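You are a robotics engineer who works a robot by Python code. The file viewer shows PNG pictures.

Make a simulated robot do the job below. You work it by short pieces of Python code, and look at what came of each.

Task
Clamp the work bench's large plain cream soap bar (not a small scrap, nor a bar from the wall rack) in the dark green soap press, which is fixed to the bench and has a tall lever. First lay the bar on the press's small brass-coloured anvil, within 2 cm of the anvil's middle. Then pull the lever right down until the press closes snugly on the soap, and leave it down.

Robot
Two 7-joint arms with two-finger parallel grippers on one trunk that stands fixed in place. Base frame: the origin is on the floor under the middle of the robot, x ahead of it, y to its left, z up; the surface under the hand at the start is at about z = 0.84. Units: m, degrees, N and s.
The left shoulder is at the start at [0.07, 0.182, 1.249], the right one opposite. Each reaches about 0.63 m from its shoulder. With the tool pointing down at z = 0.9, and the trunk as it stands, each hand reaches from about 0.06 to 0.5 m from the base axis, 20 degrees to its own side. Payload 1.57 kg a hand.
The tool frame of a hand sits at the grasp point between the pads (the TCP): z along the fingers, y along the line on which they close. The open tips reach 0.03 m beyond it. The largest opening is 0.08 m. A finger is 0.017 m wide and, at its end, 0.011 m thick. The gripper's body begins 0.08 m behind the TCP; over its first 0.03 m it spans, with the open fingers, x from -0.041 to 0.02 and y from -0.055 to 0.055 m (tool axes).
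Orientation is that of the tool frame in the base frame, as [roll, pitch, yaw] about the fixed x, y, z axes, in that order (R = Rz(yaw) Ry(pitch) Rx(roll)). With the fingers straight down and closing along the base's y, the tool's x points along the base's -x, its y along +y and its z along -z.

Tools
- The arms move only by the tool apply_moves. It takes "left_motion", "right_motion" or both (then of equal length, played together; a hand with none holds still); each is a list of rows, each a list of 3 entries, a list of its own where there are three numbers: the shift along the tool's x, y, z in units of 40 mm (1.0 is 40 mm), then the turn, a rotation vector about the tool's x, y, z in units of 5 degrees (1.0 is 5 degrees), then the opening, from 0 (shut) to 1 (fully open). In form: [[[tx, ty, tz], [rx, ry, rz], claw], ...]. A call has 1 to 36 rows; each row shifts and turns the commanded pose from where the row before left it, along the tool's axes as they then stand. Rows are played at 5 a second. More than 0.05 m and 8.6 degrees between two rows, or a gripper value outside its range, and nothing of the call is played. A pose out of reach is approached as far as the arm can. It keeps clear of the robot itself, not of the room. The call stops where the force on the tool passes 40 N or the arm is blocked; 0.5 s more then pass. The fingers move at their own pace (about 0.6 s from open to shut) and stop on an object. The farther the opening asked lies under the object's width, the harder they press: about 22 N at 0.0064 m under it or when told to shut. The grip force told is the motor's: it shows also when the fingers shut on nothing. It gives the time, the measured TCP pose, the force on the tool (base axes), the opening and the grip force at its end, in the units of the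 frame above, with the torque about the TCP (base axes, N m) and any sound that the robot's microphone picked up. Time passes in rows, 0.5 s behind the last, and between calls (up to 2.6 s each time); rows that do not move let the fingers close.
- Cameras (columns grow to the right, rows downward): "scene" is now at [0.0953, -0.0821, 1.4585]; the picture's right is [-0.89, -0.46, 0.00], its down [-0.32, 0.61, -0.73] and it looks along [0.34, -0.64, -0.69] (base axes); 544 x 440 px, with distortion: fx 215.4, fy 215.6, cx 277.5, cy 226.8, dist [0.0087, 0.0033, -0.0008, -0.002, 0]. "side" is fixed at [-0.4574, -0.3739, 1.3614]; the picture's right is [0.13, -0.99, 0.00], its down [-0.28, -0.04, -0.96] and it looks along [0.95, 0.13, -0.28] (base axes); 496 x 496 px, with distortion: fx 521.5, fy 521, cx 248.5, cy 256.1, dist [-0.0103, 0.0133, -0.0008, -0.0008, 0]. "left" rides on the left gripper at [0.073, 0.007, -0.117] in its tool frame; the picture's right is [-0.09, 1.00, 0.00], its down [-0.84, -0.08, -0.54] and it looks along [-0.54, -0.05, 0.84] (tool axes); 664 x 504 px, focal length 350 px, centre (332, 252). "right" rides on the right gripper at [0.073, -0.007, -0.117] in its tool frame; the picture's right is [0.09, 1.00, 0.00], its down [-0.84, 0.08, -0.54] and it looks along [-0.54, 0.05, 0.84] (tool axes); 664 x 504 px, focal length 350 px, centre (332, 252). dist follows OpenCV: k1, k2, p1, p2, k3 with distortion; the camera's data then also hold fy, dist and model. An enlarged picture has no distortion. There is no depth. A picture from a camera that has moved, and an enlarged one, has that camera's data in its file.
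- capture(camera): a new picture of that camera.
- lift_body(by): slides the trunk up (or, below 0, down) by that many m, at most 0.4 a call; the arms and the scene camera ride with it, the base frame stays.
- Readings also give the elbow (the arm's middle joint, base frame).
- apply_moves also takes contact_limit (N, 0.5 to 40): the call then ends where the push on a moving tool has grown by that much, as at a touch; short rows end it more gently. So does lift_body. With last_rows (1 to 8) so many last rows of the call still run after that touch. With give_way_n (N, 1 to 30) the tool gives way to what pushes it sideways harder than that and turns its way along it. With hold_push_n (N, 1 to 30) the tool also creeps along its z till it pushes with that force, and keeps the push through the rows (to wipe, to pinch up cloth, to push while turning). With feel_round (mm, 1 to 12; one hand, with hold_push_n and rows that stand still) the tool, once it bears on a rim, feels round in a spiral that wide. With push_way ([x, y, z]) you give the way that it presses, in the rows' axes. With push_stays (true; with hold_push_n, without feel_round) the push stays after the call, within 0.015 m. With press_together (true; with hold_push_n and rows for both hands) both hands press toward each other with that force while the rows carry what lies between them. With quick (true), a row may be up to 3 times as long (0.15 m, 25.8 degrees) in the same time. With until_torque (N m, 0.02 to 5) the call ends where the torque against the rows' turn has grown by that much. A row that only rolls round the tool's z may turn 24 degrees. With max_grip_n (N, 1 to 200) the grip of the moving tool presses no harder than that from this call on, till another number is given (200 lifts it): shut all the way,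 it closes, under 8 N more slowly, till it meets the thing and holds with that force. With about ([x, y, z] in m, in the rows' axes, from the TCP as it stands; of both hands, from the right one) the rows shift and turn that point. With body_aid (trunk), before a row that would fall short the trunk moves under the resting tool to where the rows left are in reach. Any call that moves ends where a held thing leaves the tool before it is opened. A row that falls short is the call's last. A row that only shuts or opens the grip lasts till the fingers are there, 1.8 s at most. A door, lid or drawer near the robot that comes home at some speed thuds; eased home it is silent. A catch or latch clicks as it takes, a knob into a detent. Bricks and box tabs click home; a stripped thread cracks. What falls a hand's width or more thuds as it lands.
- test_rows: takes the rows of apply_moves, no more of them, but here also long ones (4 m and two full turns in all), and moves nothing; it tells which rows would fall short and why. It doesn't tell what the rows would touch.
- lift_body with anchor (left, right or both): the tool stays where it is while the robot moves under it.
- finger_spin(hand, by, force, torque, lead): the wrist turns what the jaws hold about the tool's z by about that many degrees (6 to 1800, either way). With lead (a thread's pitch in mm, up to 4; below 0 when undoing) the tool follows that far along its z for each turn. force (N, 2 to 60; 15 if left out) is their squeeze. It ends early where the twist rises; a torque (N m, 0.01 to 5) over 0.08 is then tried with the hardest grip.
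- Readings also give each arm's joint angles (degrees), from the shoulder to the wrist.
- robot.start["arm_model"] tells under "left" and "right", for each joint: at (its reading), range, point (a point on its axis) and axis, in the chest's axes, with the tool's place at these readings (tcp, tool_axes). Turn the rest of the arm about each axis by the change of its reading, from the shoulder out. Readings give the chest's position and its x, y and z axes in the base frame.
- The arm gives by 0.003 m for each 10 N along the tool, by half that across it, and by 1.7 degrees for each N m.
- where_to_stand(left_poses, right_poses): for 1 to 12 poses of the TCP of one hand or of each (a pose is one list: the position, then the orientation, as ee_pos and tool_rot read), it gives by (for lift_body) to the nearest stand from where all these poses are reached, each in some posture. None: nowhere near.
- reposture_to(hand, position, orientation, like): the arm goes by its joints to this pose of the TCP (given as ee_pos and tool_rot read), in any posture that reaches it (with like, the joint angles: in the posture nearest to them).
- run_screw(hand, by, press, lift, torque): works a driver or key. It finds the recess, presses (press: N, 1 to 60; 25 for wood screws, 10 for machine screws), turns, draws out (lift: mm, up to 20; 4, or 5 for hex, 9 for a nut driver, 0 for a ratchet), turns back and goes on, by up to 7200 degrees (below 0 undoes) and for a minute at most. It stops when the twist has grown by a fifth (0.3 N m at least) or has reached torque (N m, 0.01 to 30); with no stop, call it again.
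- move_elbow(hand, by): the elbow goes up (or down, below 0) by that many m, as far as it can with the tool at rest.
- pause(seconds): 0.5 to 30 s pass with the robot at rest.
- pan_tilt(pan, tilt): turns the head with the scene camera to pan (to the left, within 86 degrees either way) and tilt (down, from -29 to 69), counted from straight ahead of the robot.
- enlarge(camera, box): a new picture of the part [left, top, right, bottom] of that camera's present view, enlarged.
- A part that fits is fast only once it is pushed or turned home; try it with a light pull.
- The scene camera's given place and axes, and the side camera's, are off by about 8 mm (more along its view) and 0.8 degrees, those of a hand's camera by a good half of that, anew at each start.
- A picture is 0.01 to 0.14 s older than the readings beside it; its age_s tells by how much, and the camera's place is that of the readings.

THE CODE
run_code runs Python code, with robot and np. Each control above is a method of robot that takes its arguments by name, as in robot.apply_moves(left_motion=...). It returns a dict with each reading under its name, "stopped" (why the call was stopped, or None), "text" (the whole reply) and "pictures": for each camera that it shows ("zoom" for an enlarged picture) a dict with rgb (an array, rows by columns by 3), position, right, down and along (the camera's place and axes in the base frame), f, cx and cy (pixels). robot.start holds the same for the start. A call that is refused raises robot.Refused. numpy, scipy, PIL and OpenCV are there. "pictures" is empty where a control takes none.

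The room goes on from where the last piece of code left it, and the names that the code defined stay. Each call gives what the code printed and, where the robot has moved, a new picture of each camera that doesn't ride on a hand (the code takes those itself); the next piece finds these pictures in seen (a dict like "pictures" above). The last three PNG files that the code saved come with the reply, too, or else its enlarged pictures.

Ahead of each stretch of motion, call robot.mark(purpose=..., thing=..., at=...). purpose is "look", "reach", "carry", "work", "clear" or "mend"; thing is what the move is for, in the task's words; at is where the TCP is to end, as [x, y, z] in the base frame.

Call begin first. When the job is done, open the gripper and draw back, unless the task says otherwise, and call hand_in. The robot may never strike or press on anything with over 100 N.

Request:
begin()

```text
The code runs in /workdir/runs/start0.
clock: 0.0
left_ee_pos: [0.33, -0.0039, 1.2866]
left_tool_rot: [-180.0, 0.0, -179.9]
left_force: [-0.7, -0.2, 1.3]
left_wrist_torque: [-0.02, 0.01, -0.02]
left_finger_gap: 0.0799
left_gripper_force: 0.0
left_joint angles: [134.8, -3.7, -91.7, 48.9, 129.0, -114.1, 60.7]
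left_elbow: [0.2235, 0.146, 1.4004]
right_ee_pos: [0.2873, -0.3633, 1.2855]
right_tool_rot: [-179.9, 0.1, 180.0]
right_force: [-0.5, 0.1, -0.2]
right_wrist_torque: [-0.03, 0.02, -0.02]
right_finger_gap: 0.08
right_gripper_force: 0.0
right_joint angles: [134.7, -3.8, 82.8, 68.3, 49.4, 112.5, 104.0]
right_elbow: [0.2224, -0.1925, 1.4054]
trunk travel left (down, up): [-0.887, 0.053]
chest position: [0.0034, -0.0035, 1.2498]
chest axes: [[1.0, -0.0002, -0.0024], [0.0002, 1.0, 0.0014], [0.0024, -0.0014, 1.0]]
head pan, tilt: [-62.4, 43.3]
at 0 s; pictures: scene, side
```

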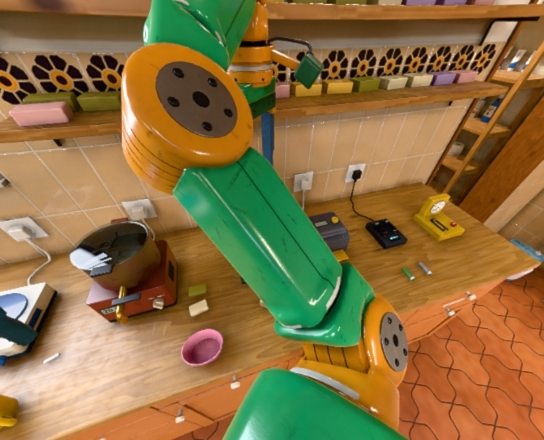

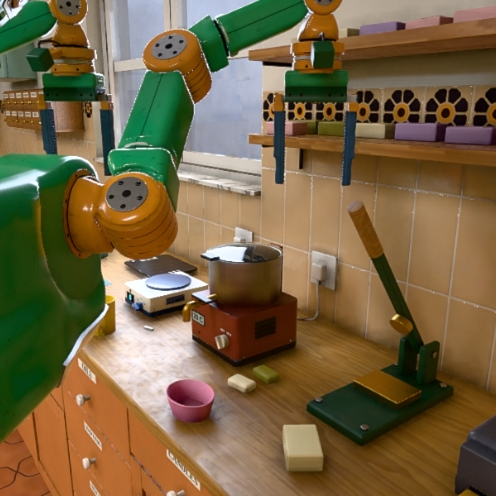

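```python
from PIL import Image
print(robot.start.keys())
print(robot.start['arm_model'])
for k,v in robot.start['pictures'].items(): print(k,{a:b for a,b in v.items() if a!='rgb'})
r=robot.capture(camera='right'); print(r['text'])
pr0=r['pictures']['right']
Image.fromarray(pr0['rgb']).save('r0.png')
r=robot.capture(camera='left')
pl0=r['pictures']['left']
Image.fromarray(pl0['rgb']).save('l0.png')
z=robot.enlarge(camera='side',box=[250,190,496,490]); print(z['text'])
pz0=z['pictures']['zoom']
Image.fromarray(pz0['rgb']).save('z0.png')
print({a:b for a,b in pr0.items() if a!='rgb'})
print({a:b for a,b in pz0.items() if a!='rgb'})
```

```text
dict_keys(['stopped', 'text', 'clock', 'left_ee_pos', 'left_tool_rot', 'left_force', 'left_wrist_torque', 'left_finger_gap', 'left_gripper_force', 'left_joint angles', 'left_elbow', 'right_ee_pos', 'right_tool_rot', 'right_force', 'right_wrist_torque', 'right_finger_gap', 'right_gripper_force', 'right_joint angles', 'right_elbow', 'trunk travel left (down, up)', 'chest position', 'chest axes', 'head pan, tilt', 'pictures', 'arm_model'])
{'left': {'at': [134.76, -3.74, -91.72, 48.9, 128.96, -114.1, 60.73], 'range': [[-66.0, 170.0], [-23.0, 147.0], [-147.0, 147.0], [2.0, 144.0], [-164.0, 164.0], [-115.0, 115.0], [-172.0, 172.0]], 'point': [[0.067, 0.1316, -0.0002], [0.067, 0.1838, -0.0003], [0.1133, 0.1796, 0.0459], [0.2208, 0.1474, 0.1521], [0.2619, 0.1098, 0.1916], [0.323, 0.001, 0.2483], [0.3232, 0.0008, 0.1933]], 'axis': [[0.0, -1.0, 0.0014], [-0.7058, 0.001, 0.7084], [-0.7069, 0.0642, -0.7044], [0.7069, 0.029, -0.7067], [-0.4458, 0.7939, -0.4134], [-0.8715, -0.4905, -0.0021], [-0.0045, 0.0037, 1.0]], 'slides': [False, False, False, False, False, False, False], 'tcp': [0.3239, 0.0002, 0.0383], 'tool_axes': [[-1.0, -0.0018, -0.0045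], [-0.0018, 1.0, -0.0037], [0.0045, -0.0037, -1.0]]}, 'right': {'at': [134.71, -3.84, 82.76, 68.32, 49.4, 112.53, 104.05], 'range': [[-66.0, 170.0], [-23.0, 147.0], [-147.0, 147.0], [2.0, 144.0], [-164.0, 164.0], [-115.0, 115.0], [-172.0, 172.0]], 'point': [[0.067, -0.128, 0.0001], [0.067, -0.1803, 0.0002], [0.1133, -0.1758, 0.0463], [0.2205, -0.1876, 0.157], [0.25, -0.2357, 0.1955], [0.2804, -0.3583, 0.2487], [0.2807, -0.3585, 0.1937]], 'axis': [[0.0, -1.0, 0.0014], [0.7053, -0.001, -0.7089], [0.7073, 0.068, 0.7036], [0.7056, -0.1268, -0.6971], [0.2224, -0.8945, 0.3878], [0.97, 0.243, 0.0042], [0.0053, -0.0039, -1.0]], 'slides': [False, False, False, False, False, False, False], 'tcp': [0.2816, -0.3591, 0.0387], 'tool_axes': [[-1.0, -0.0003, -0.0053], [-0.0003, 1.0, -0.0039], [0.0053, -0.0039, -1.0]]}}
scene {'position': array([ 0.0953, -0.0821,  1.4585]), 'right': array([-0.8861, -0.4634,  0.0015]), 'down': array([-0.3193,  0.6083, -0.7266]), 'along': array([ 0.3358, -0.6443, -0.6871]), 'f': 215.4, 'cx': 277.5, 'cy': 226.8, 'fy': 215.6, 'dist': array([ 0.0087,  0.0033, -0.0008, -0.002 ,  0.    ]), 'model': 'radial', 'age_s': 0.024}
right {'position': array([ 0.2142, -0.3706,  1.4028]), 'right': array([-0.0922,  0.9957, -0.0022]), 'down': array([0.8356, 0.0785, 0.5436]), 'along': array([ 0.5415,  0.0483, -0.8394]), 'f': 350.2, 'cx': 332.0, 'cy': 252.0, 'age_s': 0.036}
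left {'position': array([0.2569, 0.0044, 1.4036]), 'right': array([ 0.0891,  0.996 , -0.    ]), 'down': array([ 0.8368, -0.0748,  0.5424]), 'along': array([ 0.5402, -0.0483, -0.8401]), 'f': 350.2, 'cx': 332.0, 'cy': 252.0, 'age_s': 0.034}
side {'position': array([-0.4574, -0.3739,  1.3614]), 'right': array([ 0.1305, -0.9914,  0.    ]), 'down': array([-0.2761, -0.0363, -0.9604]), 'along': array([ 0.9522,  0.1254, -0.2785]), 'f': 521.5, 'cx': 248.5, 'cy': 256.1, 'fy': 521.0, 'dist': array([-0.0103,  0.0133, -0.0008, -0.0008,  0.    ]), 'model': 'radial', 'age_s': 0.044}
taken
1.65 times; it has an f, cx and cy of its own
{'position': array([ 0.2142, -0.3706,  1.4028]), 'right': array([-0.0922,  0.9957, -0.0022]), 'down': array([0.8356, 0.0785, 0.5436]), 'along': array([ 0.5415,  0.0483, -0.8394]), 'f': 350.2, 'cx': 332.0, 'cy': 252.0, 'age_s': 0.036}
{'position': array([-0.4574, -0.3739,  1.3614]), 'right': array([ 0.1305, -0.9914,  0.    ]), 'down': array([-0.2761, -0.0363, -0.9604]), 'along': array([ 0.9522,  0.1254, -0.2785]), 'f': 858.5, 'cx': 70.4, 'cy': 108.9, 'age_s': 0.044}
at 0 s; pictures: r0.png, l0.png, z0.png
```

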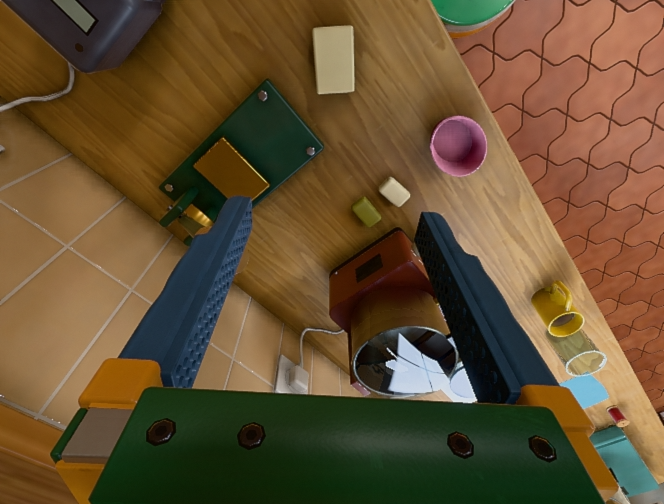

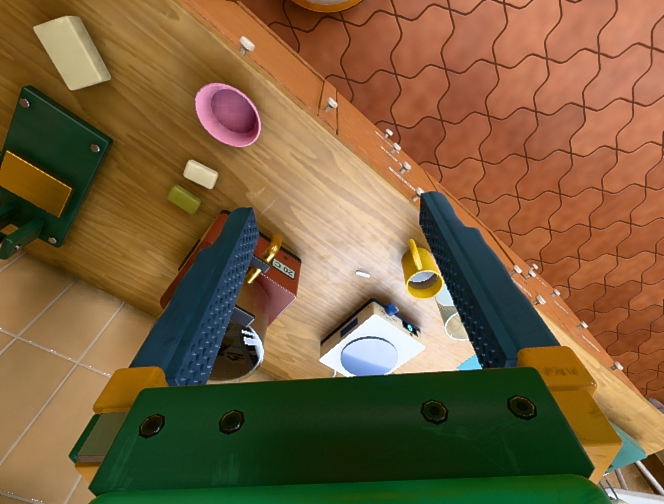

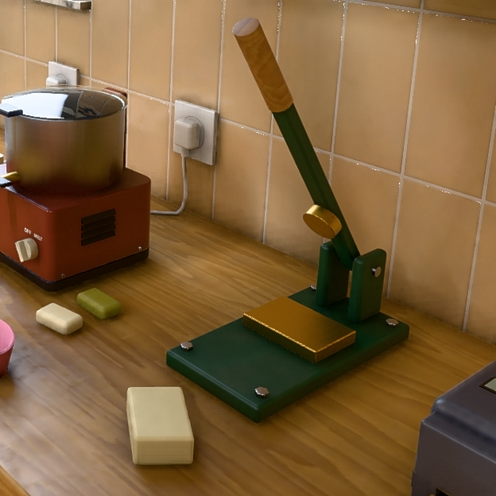

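```python
def zoom(cam,box,name):
    z=robot.enlarge(camera=cam,box=box); p=z['pictures']['zoom']
    Image.fromarray(p['rgb']).save(name); print(name,p['rgb'].shape,{a:b for a,b in p.items() if a!='rgb'})
    return p
zr1=zoom('right',[140,60,400,260],'zr1.png')
zl1=zoom('left',[0,70,260,270],'zl1.png')
zs1=zoom('side',[295,300,460,465],'zs1.png')
```

```text
zr1.png (504, 664, 3) {'position': array([ 0.2142, -0.3706,  1.4028]), 'right': array([-0.0922,  0.9957, -0.0022]), 'down': array([0.8356, 0.0785, 0.5436]), 'along': array([ 0.5415,  0.0483, -0.8394]), 'f': 882.6, 'cx': 488.2, 'cy': 483.8, 'age_s': 0.036}
zl1.png (504, 664, 3) {'position': array([0.2569, 0.0044, 1.4036]), 'right': array([ 0.0891,  0.996 , -0.    ]), 'down': array([ 0.8368, -0.0748,  0.5424]), 'along': array([ 0.5402, -0.0483, -0.8401]), 'f': 882.6, 'cx': 836.6, 'cy': 458.6, 'age_s': 0.034}
zs1.png (496, 496, 3) {'position': array([-0.4574, -0.3739,  1.3614]), 'right': array([ 0.1305, -0.9914,  0.    ]), 'down': array([-0.2761, -0.0363, -0.9604]), 'along': array([ 0.9522,  0.1254, -0.2785]), 'f': 1558.7, 'cx': -139.0, 'cy': -131.6, 'age_s': 0.044}
at 0 s; pictures: zr1.png, zl1.png, zs1.png
```

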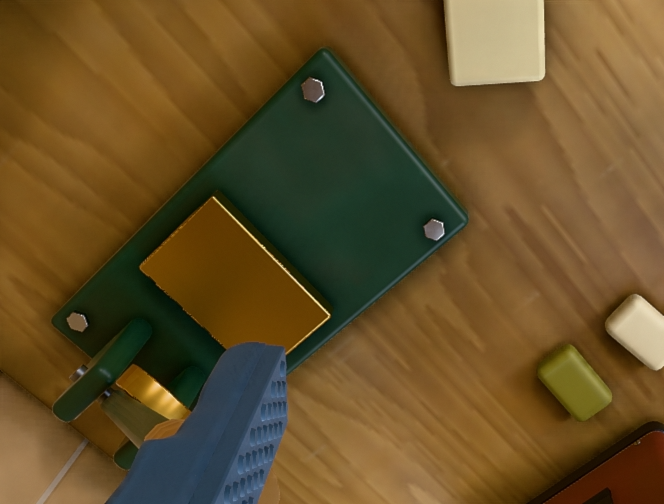

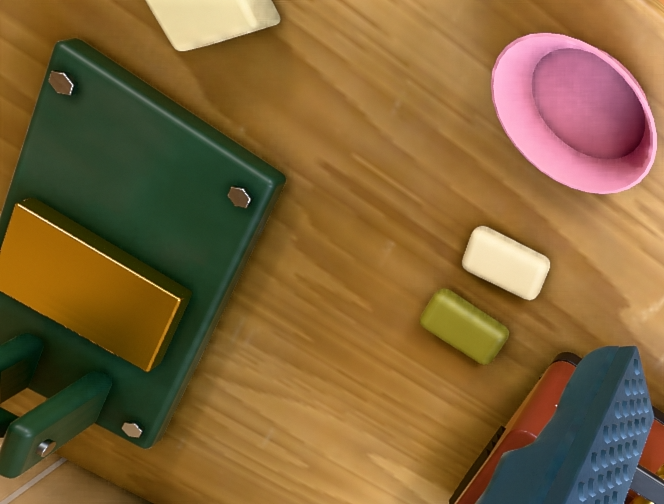

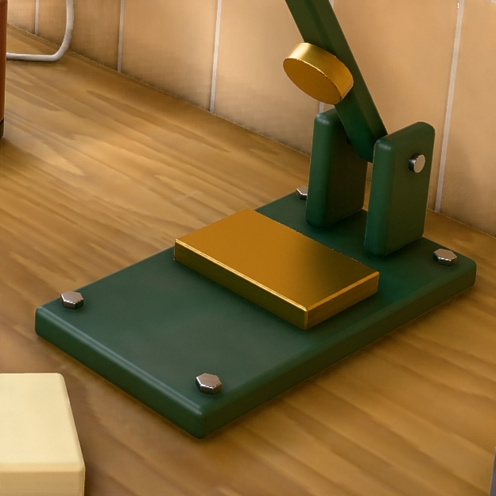

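```python
zr2=zoom('right',[270,10,402,110],'zr2.png')
zl2=zoom('left',[5,3,137,103],'zl2.png')
zs2=zoom('side',[260,405,345,490],'zs2.png')
```

```text
zr2.png (504, 664, 3) {'position': array([ 0.2142, -0.3706,  1.4028]), 'right': array([-0.0922,  0.9957, -0.0022]), 'down': array([0.8356, 0.0785, 0.5436]), 'along': array([ 0.5415,  0.0483, -0.8394]), 'f': 1761.8, 'cx': 311.9, 'cy': 1217.8, 'age_s': 0.036}
zl2.png (504, 664, 3) {'position': array([0.2569, 0.0044, 1.4036]), 'right': array([ 0.0891,  0.996 , -0.    ]), 'down': array([ 0.8368, -0.0748,  0.5424]), 'along': array([ 0.5402, -0.0483, -0.8401]), 'f': 1761.8, 'cx': 1644.9, 'cy': 1253.0, 'age_s': 0.034}
zs2.png (496, 496, 3) {'position': array([-0.4574, -0.3739,  1.3614]), 'right': array([ 0.1305, -0.9914,  0.    ]), 'down': array([-0.2761, -0.0363, -0.9604]), 'along': array([ 0.9522,  0.1254, -0.2785]), 'f': 3022.4, 'cx': -66.2, 'cy': -865.3, 'age_s': 0.044}
at 0 s; pictures: zr2.png, zl2.png, zs2.png
```

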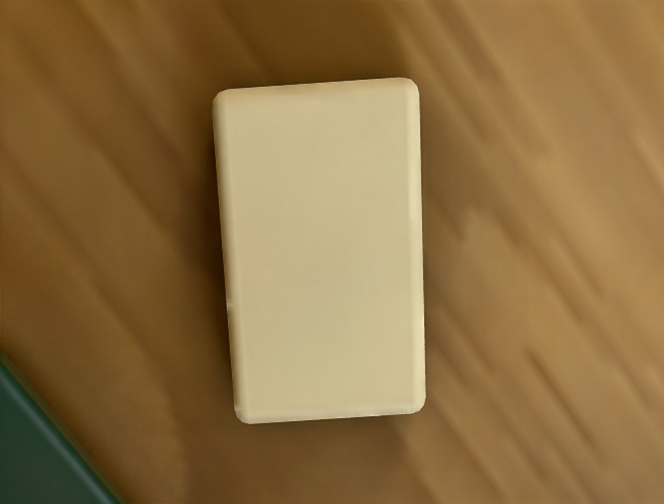

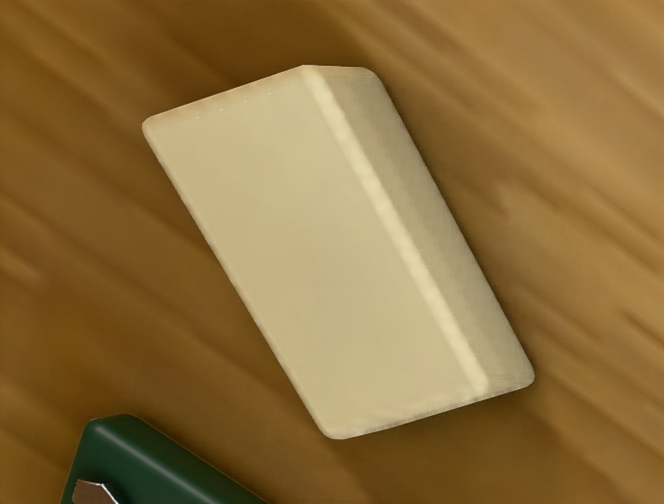

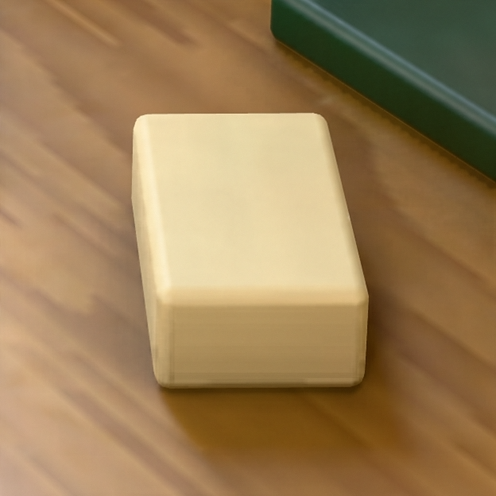

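```python
np.set_printoptions(precision=4,suppress=True)
def ray(p,u,v):
    x=(u-p['cx'])/p['f']; y=(v-p['cy'])/p.get('fy',p['f'])
    d=p['along']+x*p['right']+y*p['down']; return np.array(p['position']),d/np.linalg.norm(d)
def tri(*obs):
    A=np.zeros((3,3));b=np.zeros(3);rs=[ray(*o) for o in obs]
    for o,d in rs:
        M=np.eye(3)-np.outer(d,d);A+=M;b+=M@o
    P=np.linalg.solve(A,b)
    return P,np.array([np.linalg.norm(np.cross(P-o,d)) for o,d in rs])
def onz(p,u,v,z):
    o,d=ray(p,u,v);return o+d*(z-o[2])/d[2]
def proj(p,P):
    d=np.array(P)-p['position'];z=d@p['along'];return np.array([p['cx']+p['f']*(d@p['right'])/z,p['cy']+p.get('fy',p['f'])*(d@p['down'])/z])
pts={
'boltFR':[(zr1,313,90),(zl1,61,83),(zs1,208,381)],
'boltFL':[(zr1,434,229),(zl1,239,197),(zs1,72,297)],
'boltBR':[(zr1,77,322),(zs1,445,255)],
'boltBL':[(zl1,131,430),(zs1,305,190)],
'anvFR':[(zr1,214,196),(zl1,17,203),(zs1,307,310)],
'anvFL':[(zr1,331,316),(zl1,182,299),(zs1,175,240)],
'anvBR':[(zr1,139,268),(zs1,379,272)],
'anvBL':[(zl1,148,372),(zs1,248,208)],
'pinR':[(zr1,77,375),(zs1,419,163)],
'soap1':[(zr2,214,91),(zl2,140,122),(zs2,367,295)],
'soap2':[(zr2,418,77),(zl2,312,66),(zs2,158,296)],
'soap3':[(zr2,425,412),(zl2,488,393),(zs2,136,114)],
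'soap4':[(zr2,236,424),(zl2,328,442),(zs2,324,113)],
}
for k,o in pts.items(): print(k,*tri(*o))
zs3=zoom('side',[320,190,460,400],'zs3.png')
zs4=zoom('side',[330,192,410,272],'zs4.png')
zc=zoom('scene',[150,150,400,400],'zc.png')
```

```text
boltFR [ 0.3121 -0.465   0.8448] [0.0016 0.0032 0.003 ]
boltFL [ 0.3865 -0.3897  0.8461] [0.0015 0.0033 0.0032]
boltBR [ 0.4698 -0.6265  0.8473] [0.0011 0.0011]
boltBL [ 0.5471 -0.5491  0.8447] [0.0036 0.0036]
anvFR [ 0.3763 -0.5255  0.8539] [0.0012 0.0039 0.0043]
anvFL [ 0.4474 -0.4538  0.8544] [0.0011 0.0042 0.0042]
anvBR [ 0.4238 -0.5764  0.8583] [0.0012 0.0012]
anvBL [ 0.4986 -0.5045  0.8535] [0.004 0.004]
pinR [ 0.4788 -0.606   0.9058] [0.0018 0.0018]
soap1 [ 0.222  -0.3963  0.85  ] [0.0023 0.0035 0.003 ]
soap2 [ 0.214  -0.343   0.8511] [0.0024 0.0028 0.0021]
soap3 [ 0.2933 -0.3314  0.8512] [0.0014 0.0025 0.0025]
soap4 [ 0.3018 -0.3848  0.8499] [0.0018 0.0032 0.0028]
zs3.png (496, 496, 3) {'position': array([-0.4574, -0.3739,  1.3614]), 'right': array([ 0.1305, -0.9914,  0.    ]), 'down': array([-0.2761, -0.0363, -0.9604]), 'along': array([ 0.9522,  0.1254, -0.2785]), 'f': 1227.3, 'cx': -85.9, 'cy': 155.7, 'age_s': 0.044}
zs4.png (496, 496, 3) {'position': array([-0.4574, -0.3739,  1.3614]), 'right': array([ 0.1305, -0.9914,  0.    ]), 'down': array([-0.2761, -0.0363, -0.9604]), 'along': array([ 0.9522,  0.1254, -0.2785]), 'f': 3222.1, 'cx': -503.8, 'cy': 396.9, 'age_s': 0.044}
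zc.png (442, 544, 3) {'position': array([ 0.0953, -0.0821,  1.4585]), 'right': array([-0.8861, -0.4634,  0.0015]), 'down': array([-0.3193,  0.6083, -0.7266]), 'along': array([ 0.3358, -0.6443, -0.6871]), 'f': 382.3, 'cx': 275.5, 'cy': 135.8, 'age_s': 0.024}
at 0 s; pictures: zs3.png, zs4.png, zc.png
```

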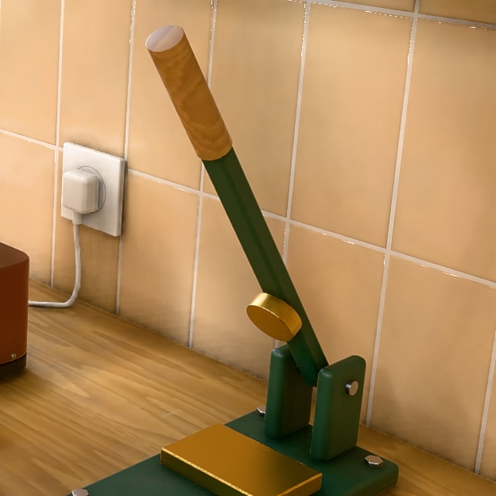

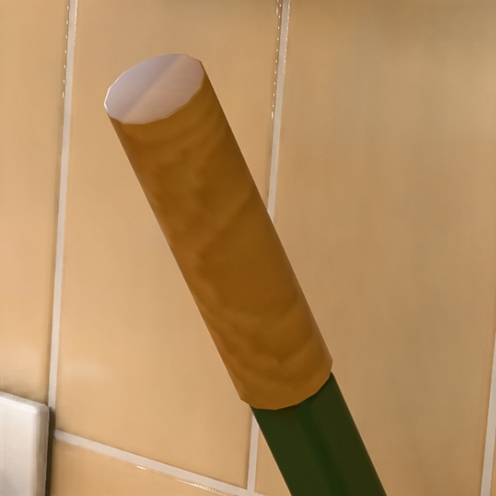

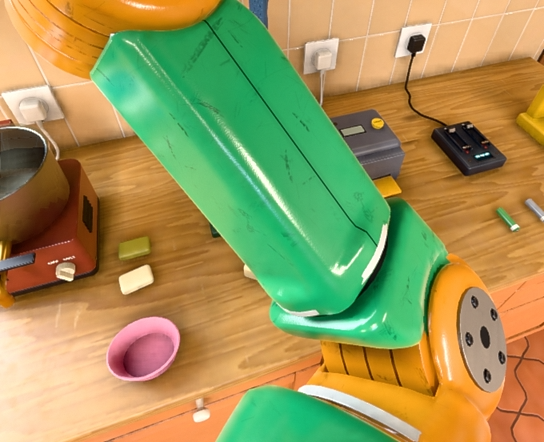

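```python
from scipy.spatial.transform import Rotation as Rot, Slerp
P3={k:tri(*o)[0] for k,o in pts.items()}
anv=np.mean([P3[k] for k in ['anvFR','anvFL','anvBR','anvBL']],0)
u=(P3['boltFR']+P3['boltFL']-P3['boltBR']-P3['boltBL']);u[2]=0;u/=np.linalg.norm(u)
Z=np.array([0,0,1.]);lat=np.cross(Z,-u)
print(anv,u,lat,np.degrees(np.arctan2(-u[1],-u[0])))
def onplane(p,uu,vv,P0,n):
    o,d=ray(p,uu,vv);return o+d*((P0-o)@n)/(d@n)
for n,o in {'tip':(zs4,154,88),'hbase':(zs4,288,380),'ram':(zs1,312,82),'anvc':(zs1,277,256)}.items():
    P=onplane(*o,anv,lat);print(n,P,(P-anv)@u,P[2]-anv[2])
print('pin',(P3['pinR']-anv)@u,(P3['pinR']-anv)@lat,P3['pinR'][2]-anv[2])
def toolR(yaw,tilt):
    # fingers point down, leaning toward heading yaw by tilt
    h=np.array([np.cos(np.radians(yaw)),np.sin(np.radians(yaw)),0]);t=np.radians(tilt)
    z=h*np.sin(t)-Z*np.cos(t);y=np.cross(Z,h);x=np.cross(y,z)
    return np.column_stack([x,y,z])
def rpy(R): return list(Rot.from_matrix(R).as_euler('xyz',degrees=True))
def pose(p,R): return [float(a) for a in list(p)+rpy(R)]
soap=np.mean([P3['soap%d'%i] for i in (1,2,3,4)],0);print(soap)
piv=anv-0.094*u+0.051*Z
poses=[pose(soap-0.005*Z,toolR(8.3,32)),pose(anv+0.025*Z,toolR(-45.3,32)),pose(anv+0.05*Z,toolR(-45.3,32))]
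for e in (68,45,20,-3):
    poses.append(pose(piv+0.26*(u*np.cos(np.radians(e))+Z*np.sin(np.radians(e))),toolR(-45.3,e)))
print(robot.where_to_stand(right_poses=poses)['text'])
# bench edge
for o in [(pr0,432,5),(pr0,560,290),(pl0,180,5),(pl0,400,190)]: print(onz(*o,0.825))
Image.fromarray(robot.start['pictures']['side']['rgb']).resize((992,992),Image.LANCZOS).save('s.png')
zs5=zoom('side',[240,0,440,200],'zs5.png')
```

```text
[ 0.4365 -0.5151  0.855 ] [-0.7043  0.7099  0.    ] [ 0.7099  0.7043 -0.    ] -45.2260292170782
tip [ 0.3554 -0.4333  1.2107] 0.11510342533230362 0.35562810646001575
hbase [ 0.3981 -0.4763  1.1241] 0.05452776847000281 0.26902511564539644
ram [ 0.4546 -0.5333  0.9686] -0.02573542282462397 0.11352103382891021
anvc [ 0.4402 -0.5188  0.8558] -0.005231998443229513 0.0007473638331610966
pin -0.09440505436253417 -0.03401402777367331 0.050725714580919345
[ 0.2578 -0.3639  0.8505]
by: -0.1
[ 0.1792 -0.2397  0.825 ]
[0.637  0.1505 0.825 ]
[ 0.2149 -0.1981  0.825 ]
[0.5099 0.1023 0.825 ]
zs5.png (496, 496, 3) {'position': array([-0.4574, -0.3739,  1.3614]), 'right': array([ 0.1305, -0.9914,  0.    ]), 'down': array([-0.2761, -0.0363, -0.9604]), 'along': array([ 0.9522,  0.1254, -0.2785]), 'f': 1289.6, 'cx': 21.0, 'cy': 634.7, 'age_s': 0.044}
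at 0 s; pictures: scene, side, s.png, zs5.png
```

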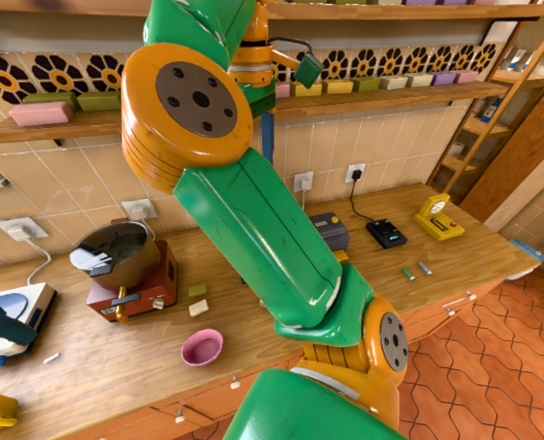

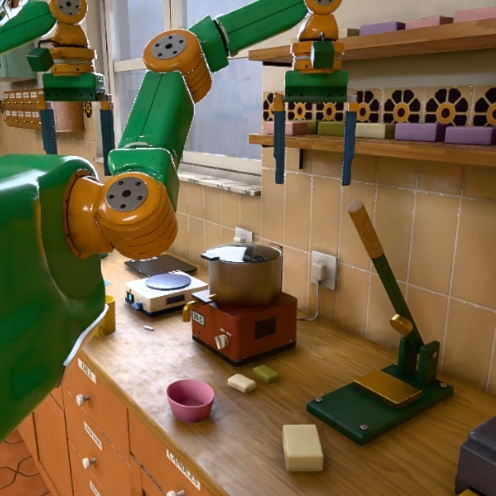

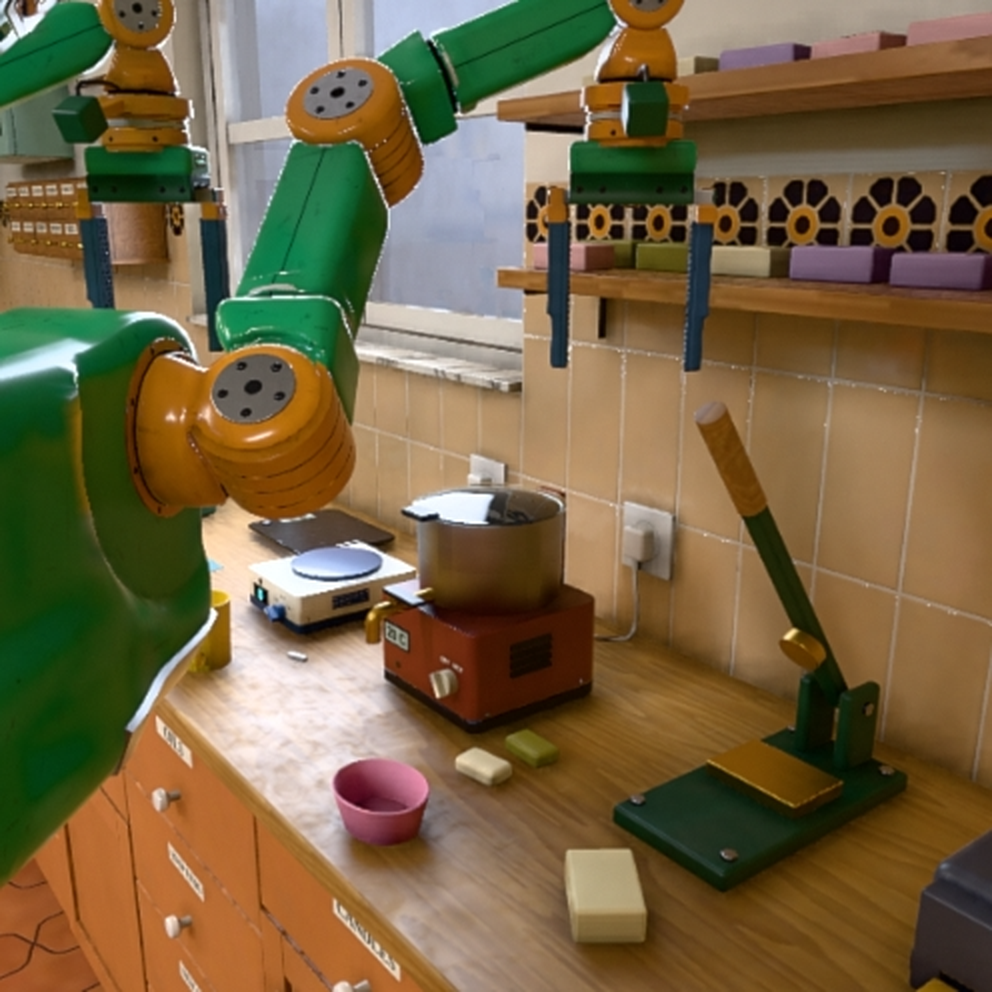

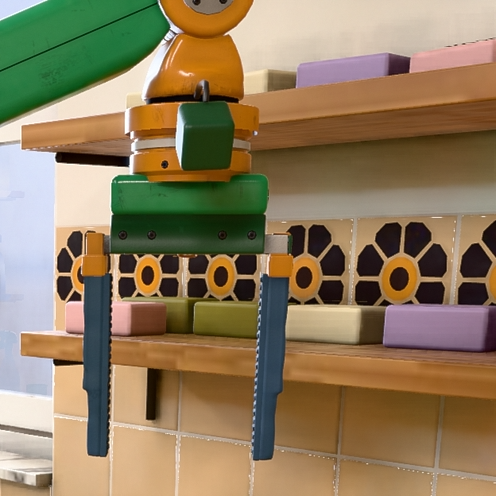

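```python
last=robot.start
def cur(r=None):
    r=r or last
    return np.array(r['right_ee_pos'],float),Rot.from_euler('xyz',r['right_tool_rot'],degrees=True).as_matrix()
def rows_from(p0,R0,seq):
    rows=[];p,R=p0,R0
    for q,Q,c in seq:
        t=R.T@(q-p)/0.04; w=Rot.from_matrix(R.T@Q).as_rotvec(degrees=True)/5
        rows.append([[float(a) for a in t],[float(a) for a in w],float(c)]);p,R=q,Q
    return rows
def ease(n):
    s=np.arange(1,n+1)/n; return 0.35*s+0.65*(0.5-0.5*np.cos(np.pi*s))
def line(p0,R0,p1,R1,n,c0,c1=None):
    c1=c0 if c1 is None else c1
    sl=Slerp([0,1],Rot.from_matrix([R0,R1]))
    return [(p0+(p1-p0)*s,sl(min(s,1)).as_matrix(),c0+(c1-c0)*s) for s in ease(n)]
def show(r):
    for k in r:
        if k.startswith('right') or k in('stopped','clock','chest position') or 'sound' in k: print(k,r[k])
p0,R0=cur()
hs=np.array([np.cos(np.radians(8.3)),np.sin(np.radians(8.3)),0])
Rg=toolR(8.3,40)
pg=soap-0.012*hs+0.006*Z
hover=pg-0.02*hs+0.17*Z
seq=line(p0,R0,hover,Rg,11,1)
rows=rows_from(p0,R0,seq)
print(hover);print(robot.test_rows(right_motion=rows)['text'])
print('tip in right cam',proj(pr0,[0.3554,-0.4333,1.2107]),proj(zr1,[0.3981,-0.4763,1.1241]),proj(zr1,[0.4546,-0.5333,0.9686]))
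print('fingertips in side',proj(zs5,p0+R0@[0,0.0455,0.03]),proj(zs5,p0+R0@[0,-0.0455,0.03]))
# whole job, shifted up by 0.1 to mimic the lowered trunk
up=0.1*Z;Rp=toolR(-45.2,40)
pp=anv+0.012*u+0.034*Z
seq2=[(hover,Rg,1),(pg+up,Rg,1),(pg+up+0.05*Z,Rg,1),(pp+up+0.02*Z+0.08*u,Rp,1),(pp+up+0.02*Z,Rp,1),(pp+up,Rp,1)]
print(robot.test_rows(right_motion=rows_from(p0,R0,seq2))['text'])
```

```text
[ 0.2261 -0.3685  1.0265]
every row is in reach
tip in right cam [220.0423 264.8918] [161.4404 467.3208] [156.0185 396.9066]
fingertips in side [ 92.9852 451.5955] [252.5633 454.2727]
every row is in reach
at 0 s; pictures: scene, side
```

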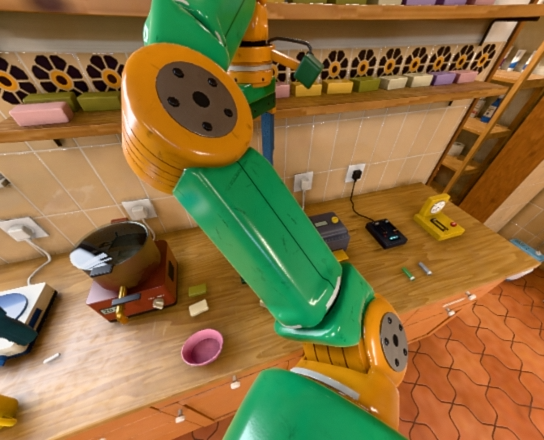

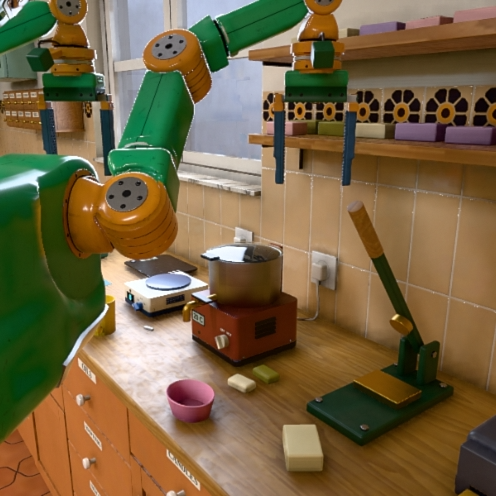

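```python
robot.mark(purpose='reach',thing='large plain cream soap bar',at=[float(a) for a in pg])
last=robot.apply_moves(right_motion=rows);show(last)
rA=last
prA=robot.capture(camera='right')['pictures']['right'];Image.fromarray(prA['rgb']).save('rA.png')
zA=zoom('right',[40,220,410,500],'zA.png')
if last['stopped'] is None:
    last=robot.lift_body(by=-0.1);show(last)
    rB=last
    prB=robot.capture(camera='right')['pictures']['right'];Image.fromarray(prB['rgb']).save('rB.png')
```

```text
stopped None
clock 3.3
right_ee_pos [0.224, -0.3675, 1.0271]
right_tool_rot [180.0, 39.8, -172.0]
right_force [-0.4, 0.0, -0.2]
right_wrist_torque [-0.01, -0.03, 0.02]
right_finger_gap 0.08
right_gripper_force 0.0
right_joint angles [141.8, 38.5, 106.2, 132.5, 93.8, 66.9, 4.4]
right_elbow [0.1721, -0.3369, 1.3714]
right joints allow a turn about the tool's z of [160.0, -180.0]
chest position [0.0016, -0.0019, 1.2496]
zA.png (504, 664, 3) {'position': array([ 0.0948, -0.3913,  1.0703]), 'right': array([-0.2109,  0.9758, -0.0569]), 'down': array([0.2836, 0.1168, 0.9518]), 'along': array([ 0.9355,  0.1845, -0.3014]), 'f': 628.5, 'cx': 524.0, 'cy': 58.2, 'age_s': 0.039}
stopped None
clock 5.1
right_ee_pos [0.2255, -0.3658, 0.9302]
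right_tool_rot [-179.9, 39.8, -171.9]
right_force [-0.5, 0.2, -0.2]
right_wrist_torque [0.01, -0.01, 0.03]
right_finger_gap 0.08
right_gripper_force 0.0
right_joint angles [142.3, 38.6, 106.2, 132.4, 93.6, 66.3, 4.4]
right_elbow [0.1701, -0.3345, 1.2687]
chest position [0.0009, -0.0022, 1.1493]
at 5 s; pictures: scene, side, rA.png, zA.png, rB.png
```

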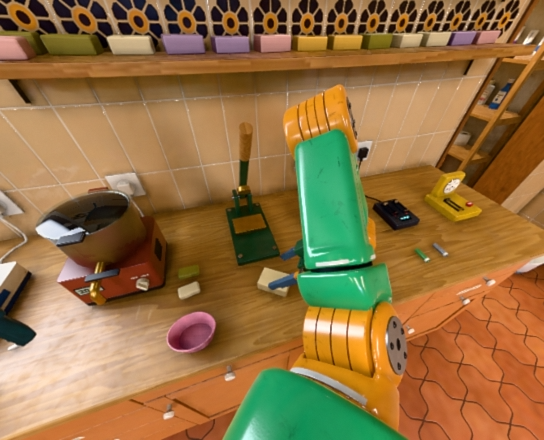

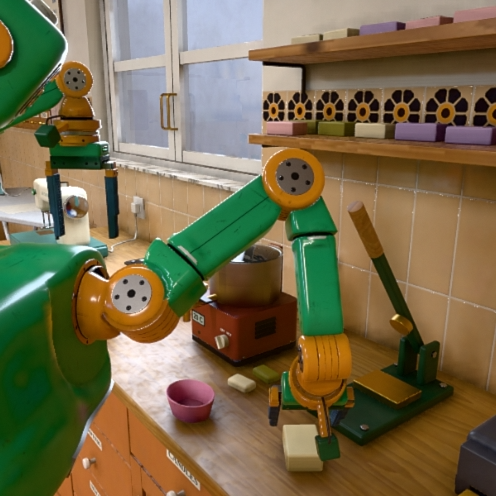

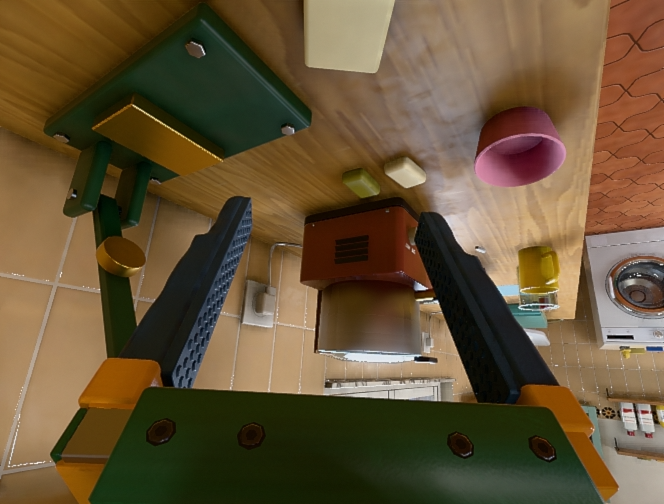

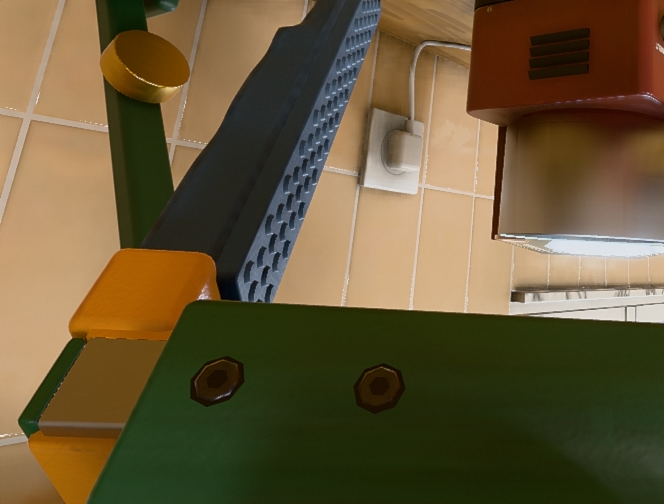

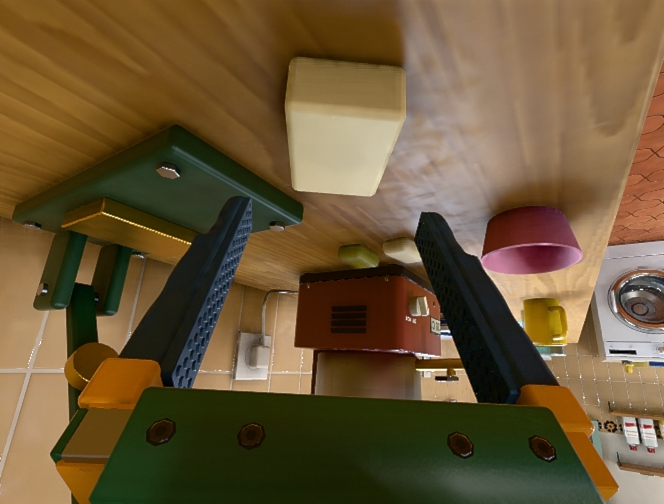

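```python
zB1=zoom('right',[240,45,450,205],'zB1.png')
zB2=zoom('right',[0,110,320,350],'zB2.png')
zc2=zoom('scene',[165,112,355,302],'zc2.png')
```

```text
zB1.png (504, 664, 3) {'position': array([ 0.0947, -0.3933,  0.9718]), 'right': array([-0.2112,  0.9758, -0.0566]), 'down': array([0.2834, 0.1166, 0.9519]), 'along': array([ 0.9355,  0.1849, -0.3011]), 'f': 1103.2, 'cx': 291.1, 'cy': 652.1, 'age_s': 0.027}
zB2.png (504, 664, 3) {'position': array([ 0.0947, -0.3933,  0.9718]), 'right': array([-0.2112,  0.9758, -0.0566]), 'down': array([0.2834, 0.1166, 0.9519]), 'along': array([ 0.9355,  0.1849, -0.3011]), 'f': 726.7, 'cx': 688.9, 'cy': 297.6, 'age_s': 0.027}
zc2.png (442, 544, 3) {'position': array([ 0.0941, -0.0824,  1.359 ]), 'right': array([-0.886 , -0.4636,  0.0006]), 'down': array([-0.3189,  0.6085, -0.7266]), 'along': array([ 0.3365, -0.644 , -0.687 ]), 'f': 502.1, 'cx': 311.8, 'cy': 266.2, 'age_s': 0.047}
at 5 s; pictures: zB1.png, zB2.png, zc2.png
```

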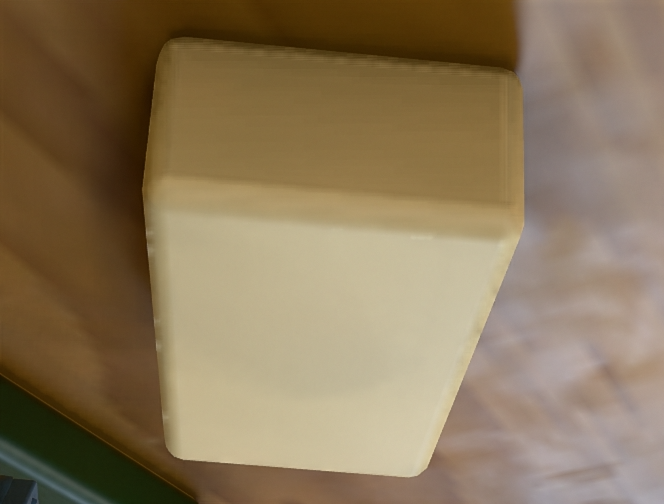

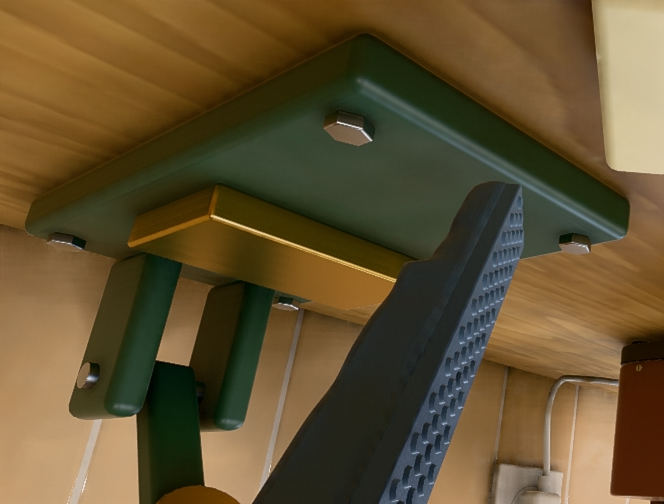

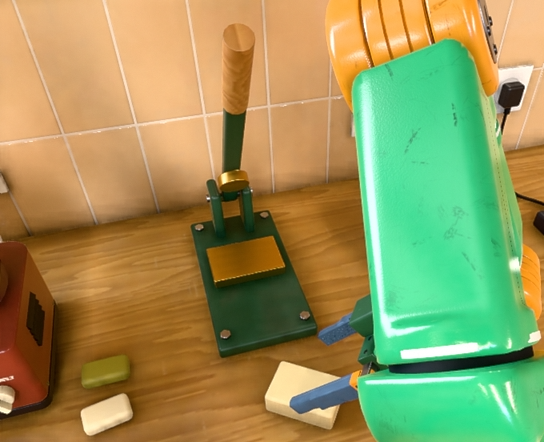

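```python
def crop(p,box,k,name):
    im=Image.fromarray(p['rgb']).crop(box);im=im.resize((im.width*k,im.height*k),Image.LANCZOS);im.save(name)
    q=dict(p);q['rgb']=np.array(im);q['f']=p['f']*k;q['cx']=(p['cx']-box[0])*k;q['cy']=(p['cy']-box[1])*k
    return q
cA=crop(prA,(30,0,400,300),3,'cA.png')
```

```text
at 5 s; pictures: cA.png
```

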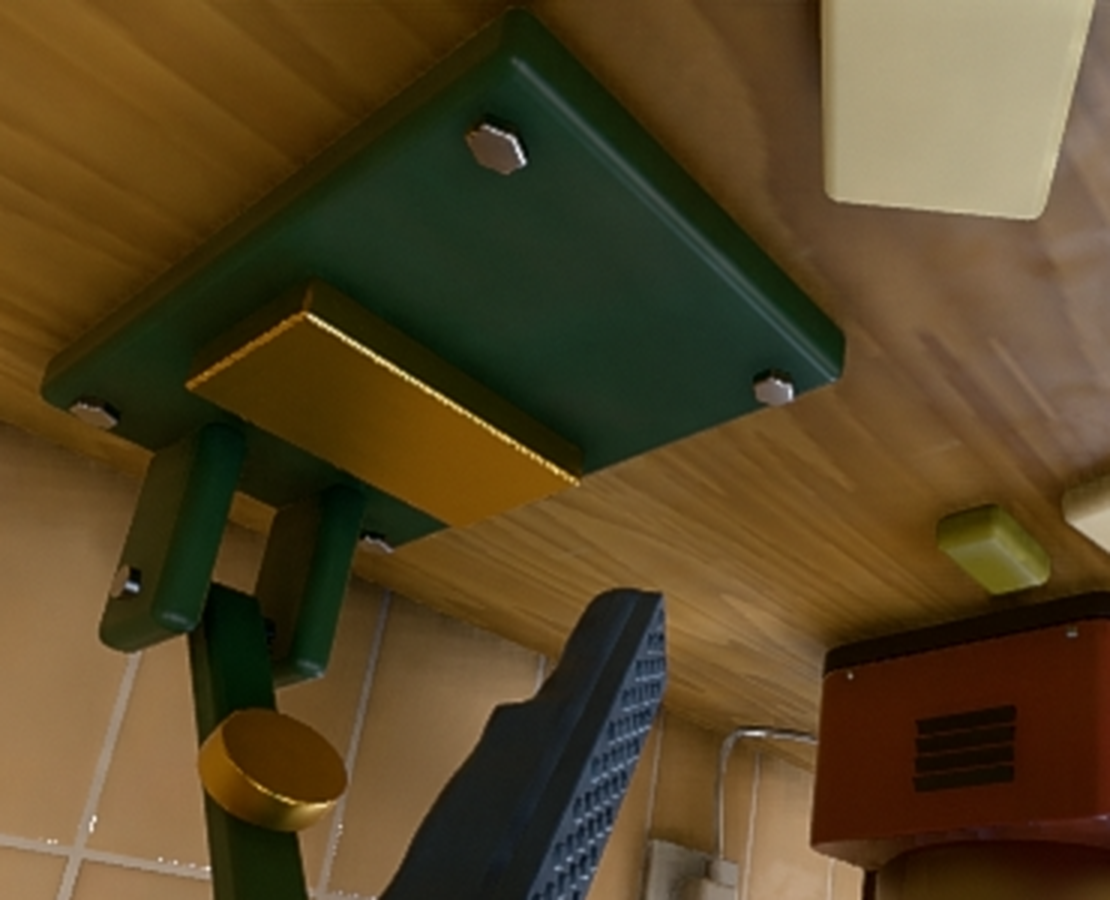

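```python
from scipy.optimize import least_squares
for p in (zr1,zr2): p['cam']='right';p['st']='r0'
for p in (zl1,zl2): p['cam']='left';p['st']='l0'
for p in (zs1,zs2,zs3,zs4,zs5): p['cam']='side';p['st']='s'
for p in (cA,zA): p['cam']='right';p['st']='rA'
for p in (zB1,zB2): p['cam']='right';p['st']='rB'
zc2['cam']='scene';zc2['st']='c'
obs={k:list(v) for k,v in pts.items()}
add={'boltFR':[(cA,496,149),(zB2,348,132),(zc2,305,315)],
'boltFL':[(cA,774,391),(zB2,575,247),(zc2,225,334)],
'boltBR':[(cA,93,416),(zB2,65,245),(zc2,265,214)],
'boltBL':[(cA,374,545),(zB2,285,305),(zc2,199,227)],
'anvFR':[(cA,306,314),(zB2,211,216),(zc2,286,266)],
'anvFL':[(cA,582,484),(zc2,214,281)],
'anvBR':[(cA,184,387),(zB2,127,246),(zc2,273,236)],
'anvBL':[(cA,457,529),(zc2,207,249)],
'pinR':[(cA,119,582),(zB2,84,375)],
'soap1':[(zB1,142,193)],'soap2':[(zB1,527,224)],
'soap3':[(zB1,426,479),(cA,1042,222)],'soap4':[(zB1,167,460),(cA,826,201)],
'soapb1':[(zB1,158,34),(zs2,363,388)],'soapb2':[(zB1,521,68),(zs2,157,389),(zl2,376,68)],
'ram':[(cA,283,754),(zs1,312,82),(zA,151,59)],
'tip':[(zs4,154,88),(zc2,238,38)],
'hbase':[(zs4,288,380),(zc2,235,103)],
}
for k,v in add.items(): obs.setdefault(k,[]).extend(v)
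ps,Rs=cur(robot.start);pB,RB=cur(rB)
known=[((zs5,97.5,456),ps+Rs@[0,0.0455,0.03]),((zs5,262.5,460),ps+Rs@[0,-0.0455,0.03]),
       ((zc2,293,406),pB+RB@[0,0.0455,0.03]),((zc2,322,338),pB+RB@[0,-0.0455,0.03])]
def bundle(obs,known):
    names=list(obs);cams=['right','left','side','scene'];sts=sorted({o[0]['st'] for v in obs.values() for o in v}|{o[0]['st'] for o,_ in known})
    sig={'right':(0.003,0.3),'left':(0.003,0.3),'side':(0.007,0.6),'scene':(0.007,0.6)}
    def unpack(x):
        C={c:x[6*i:6*i+6] for i,c in enumerate(cams)};n=24
        S={s:x[n+6*i:n+6*i+6] for i,s in enumerate(sts)};n+=6*len(sts)
        return C,S,{k:x[n+3*i:n+3*i+3] for i,k in enumerate(names)}
    def res(x):
        C,S,P=unpack(x);r=[]
        for k in names:
            for p,a,b in obs[k]:
                s=max(1.0,p['f']/700)*(2 if k.startswith('soap') or k=='hbase' else 1)
                r+=list((proj(fix(p,C[p['cam']]+S[p['st']]),P[k])-[a,b])/s)
        for (p,a,b),Q in known: r+=list((proj(fix(p,C[p['cam']]+S[p['st']]),Q)-[a,b])/3)
        for c in cams: r+=list(C[c][:3]/sig[c][0])+list(C[c][3:]/np.radians(sig[c][1]))
        for s in sts: r+=list(S[s][:3]/0.001)+list(S[s][3:]/np.radians(0.15))
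        for g in (['boltFR','boltFL','boltBR','boltBL'],['anvFR','anvFL','anvBR','anvBL'],['soap1','soap2','soap3','soap4']):
            zz=np.array([P[k][2] for k in g]);r+=list((zz-zz.mean())/0.0005)
        return np.array(r)
    x0=np.concatenate([np.zeros(24+6*len(sts))]+[tri(*obs[k])[0] for k in names])
    s=least_squares(res,x0,x_scale=0.01,loss='soft_l1');print('rms',np.sqrt(np.mean(s.fun**2)),np.abs(s.fun).max())
    return unpack(s.x)
def fix(p,e):
    M=np.column_stack([p['right'],p['down'],p['along']]);M2=M@Rot.from_rotvec(e[3:]).as_matrix()
    q=dict(p);q['position']=p['position']+M@e[:3];q['right'],q['down'],q['along']=M2.T;return q
C,S,P=bundle(obs,known)
for c in C: print(c,C[c][:3],np.degrees(C[c][3:]))
for c in S: print(c,S[c][:3],np.degrees(S[c][3:]))
for k in P: print(k,P[k])
anv=np.mean([P[k] for k in ['anvFR','anvFL','anvBR','anvBL']],0)
u=(P['boltFR']+P['boltFL']-P['boltBR']-P['boltBL']);u[2]=0;u/=np.linalg.norm(u);lat=np.cross(Z,-u)
yawP=np.degrees(np.arctan2(-u[1],-u[0]))
soap=np.mean([P['soap%d'%i] for i in (1,2,3,4)],0);d=P['soap3']+P['soap4']-P['soap1']-P['soap2'];yawS=np.degrees(np.arctan2(d[1],d[0]))
print('anv',anv,yawP,'soap',soap,yawS,np.linalg.norm(d)/2,np.linalg.norm(P['soap1']-P['soap2']))
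for k in ('pinR','ram','tip','hbase','anvFR','anvBL'): print(k,np.array([u,lat,Z])@(P[k]-anv))
```

```text
rms 0.46408367960623303 2.032407765190079
right [-0.0012 -0.0022 -0.0042] [-0.1435  0.1937  0.1188]
left [-0.0023  0.     -0.0061] [ 0.0961 -0.4709 -0.1048]
side [-0.0006 -0.0025  0.0123] [ 0.102  -0.1451 -0.1553]
scene [-0.0009 -0.0069  0.0026] [-0.5781 -0.0367 -0.0076]
c [-0.     -0.0001  0.    ] [-0.0264 -0.0023 -0.0005]
l0 [-0.0002  0.     -0.0003] [ 0.0231 -0.0698 -0.0251]
r0 [ 0.0007 -0.     -0.0003] [-0.0058  0.0799  0.1411]
rA [-0.002   0.     -0.0002] [-0.0004 -0.0138 -0.0533]
rB [ 0.0002 -0.0002  0.0002] [-0.0266 -0.0162 -0.0253]
s [-0.     -0.      0.0001] [ 0.0063 -0.0088 -0.0094]
boltFR [ 0.3045 -0.4603  0.8629]
boltFL [ 0.3776 -0.3871  0.863 ]
boltBR [ 0.4598 -0.6164  0.863 ]
boltBL [ 0.5331 -0.5429  0.8628]
anvFR [ 0.3666 -0.5184  0.8731]
anvFL [ 0.4364 -0.4488  0.8729]
anvBR [ 0.4151 -0.5679  0.8731]
anvBL [ 0.4852 -0.4988  0.8729]
pinR [ 0.4675 -0.597   0.9205]
soap1 [ 0.2172 -0.3939  0.8678]
soap2 [ 0.209  -0.3418  0.8676]
soap3 [ 0.2865 -0.33    0.8677]
soap4 [ 0.2946 -0.3822  0.8677]
soapb1 [ 0.222  -0.3943  0.8356]
soapb2 [ 0.2094 -0.3423  0.8403]
ram [ 0.4398 -0.5239  0.9819]
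tip [ 0.3417 -0.4266  1.2158]
hbase [ 0.3832 -0.4685  1.1331]
anv [ 0.4258 -0.5085  0.873 ] -45.09141822719513 soap [ 0.2518 -0.362   0.8677] 8.647919750261325 0.07830252822908623 0.052710696440061676
pinR [-0.0921 -0.033   0.0475]
ram [-0.0208 -0.001   0.1089]
tip [ 0.1173 -0.0018  0.3428]
hbase [ 0.0584 -0.002   0.2601]
anvFR [ 0.0347 -0.049   0.0001]
anvBL [-0.0351  0.0489 -0.0001]
at 5 s; pictures: none, as the robot has not moved
```

```python
hs=np.array([np.cos(np.radians(yawS)),np.sin(np.radians(yawS)),0]);Rg=toolR(yawS,40)
pg=soap-0.012*hs;pg[2]=0.8735
robot.mark(purpose='reach',thing='large plain cream soap bar',at=[float(a) for a in pg])
p0,R0=cur()
seq=line(p0,R0,pg,Rg,6,1)+[(pg,Rg,0.85),(pg,Rg,0.5),(pg,Rg,0.5)]
last=robot.apply_moves(right_motion=rows_from(p0,R0,seq));show(last);print(pg)
rG=last
prG=robot.capture(camera='right')['pictures']['right'];Image.fromarray(prG['rgb']).save('rG.png')
zc3=zoom('scene',[210,190,330,310],'zc3.png')
```

```text
stopped None
clock 7.8
right_ee_pos [0.2404, -0.3632, 0.8712]
right_tool_rot [-179.9, 40.1, -171.2]
right_force [0.3, 0.5, 1.4]
right_mean force [-0.22, 0.27, 0.26]
right_wrist_torque [-0.01, 0.01, -0.03]
right_finger_gap 0.0538
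right_gripper_force 22.2
right_joint angles [136.1, 52.2, 122.0, 124.8, 103.4, 57.9, -5.0]
right_elbow [0.1613, -0.3676, 1.2255]
right joints allow a turn about the tool's z of [180.0, -190.0]
chest position [0.0012, -0.0027, 1.1494]
[ 0.2399 -0.3638  0.8735]
zc3.png (442, 544, 3) {'position': array([ 0.0944, -0.083 ,  1.359 ]), 'right': array([-0.886 , -0.4636,  0.0006]), 'down': array([-0.3191,  0.6088, -0.7263]), 'along': array([ 0.3363, -0.6437, -0.6874]), 'f': 793.6, 'cx': 299.0, 'cy': 135.3, 'age_s': 0.039}
at 8 s; pictures: scene, side, rG.png, zc3.png
```

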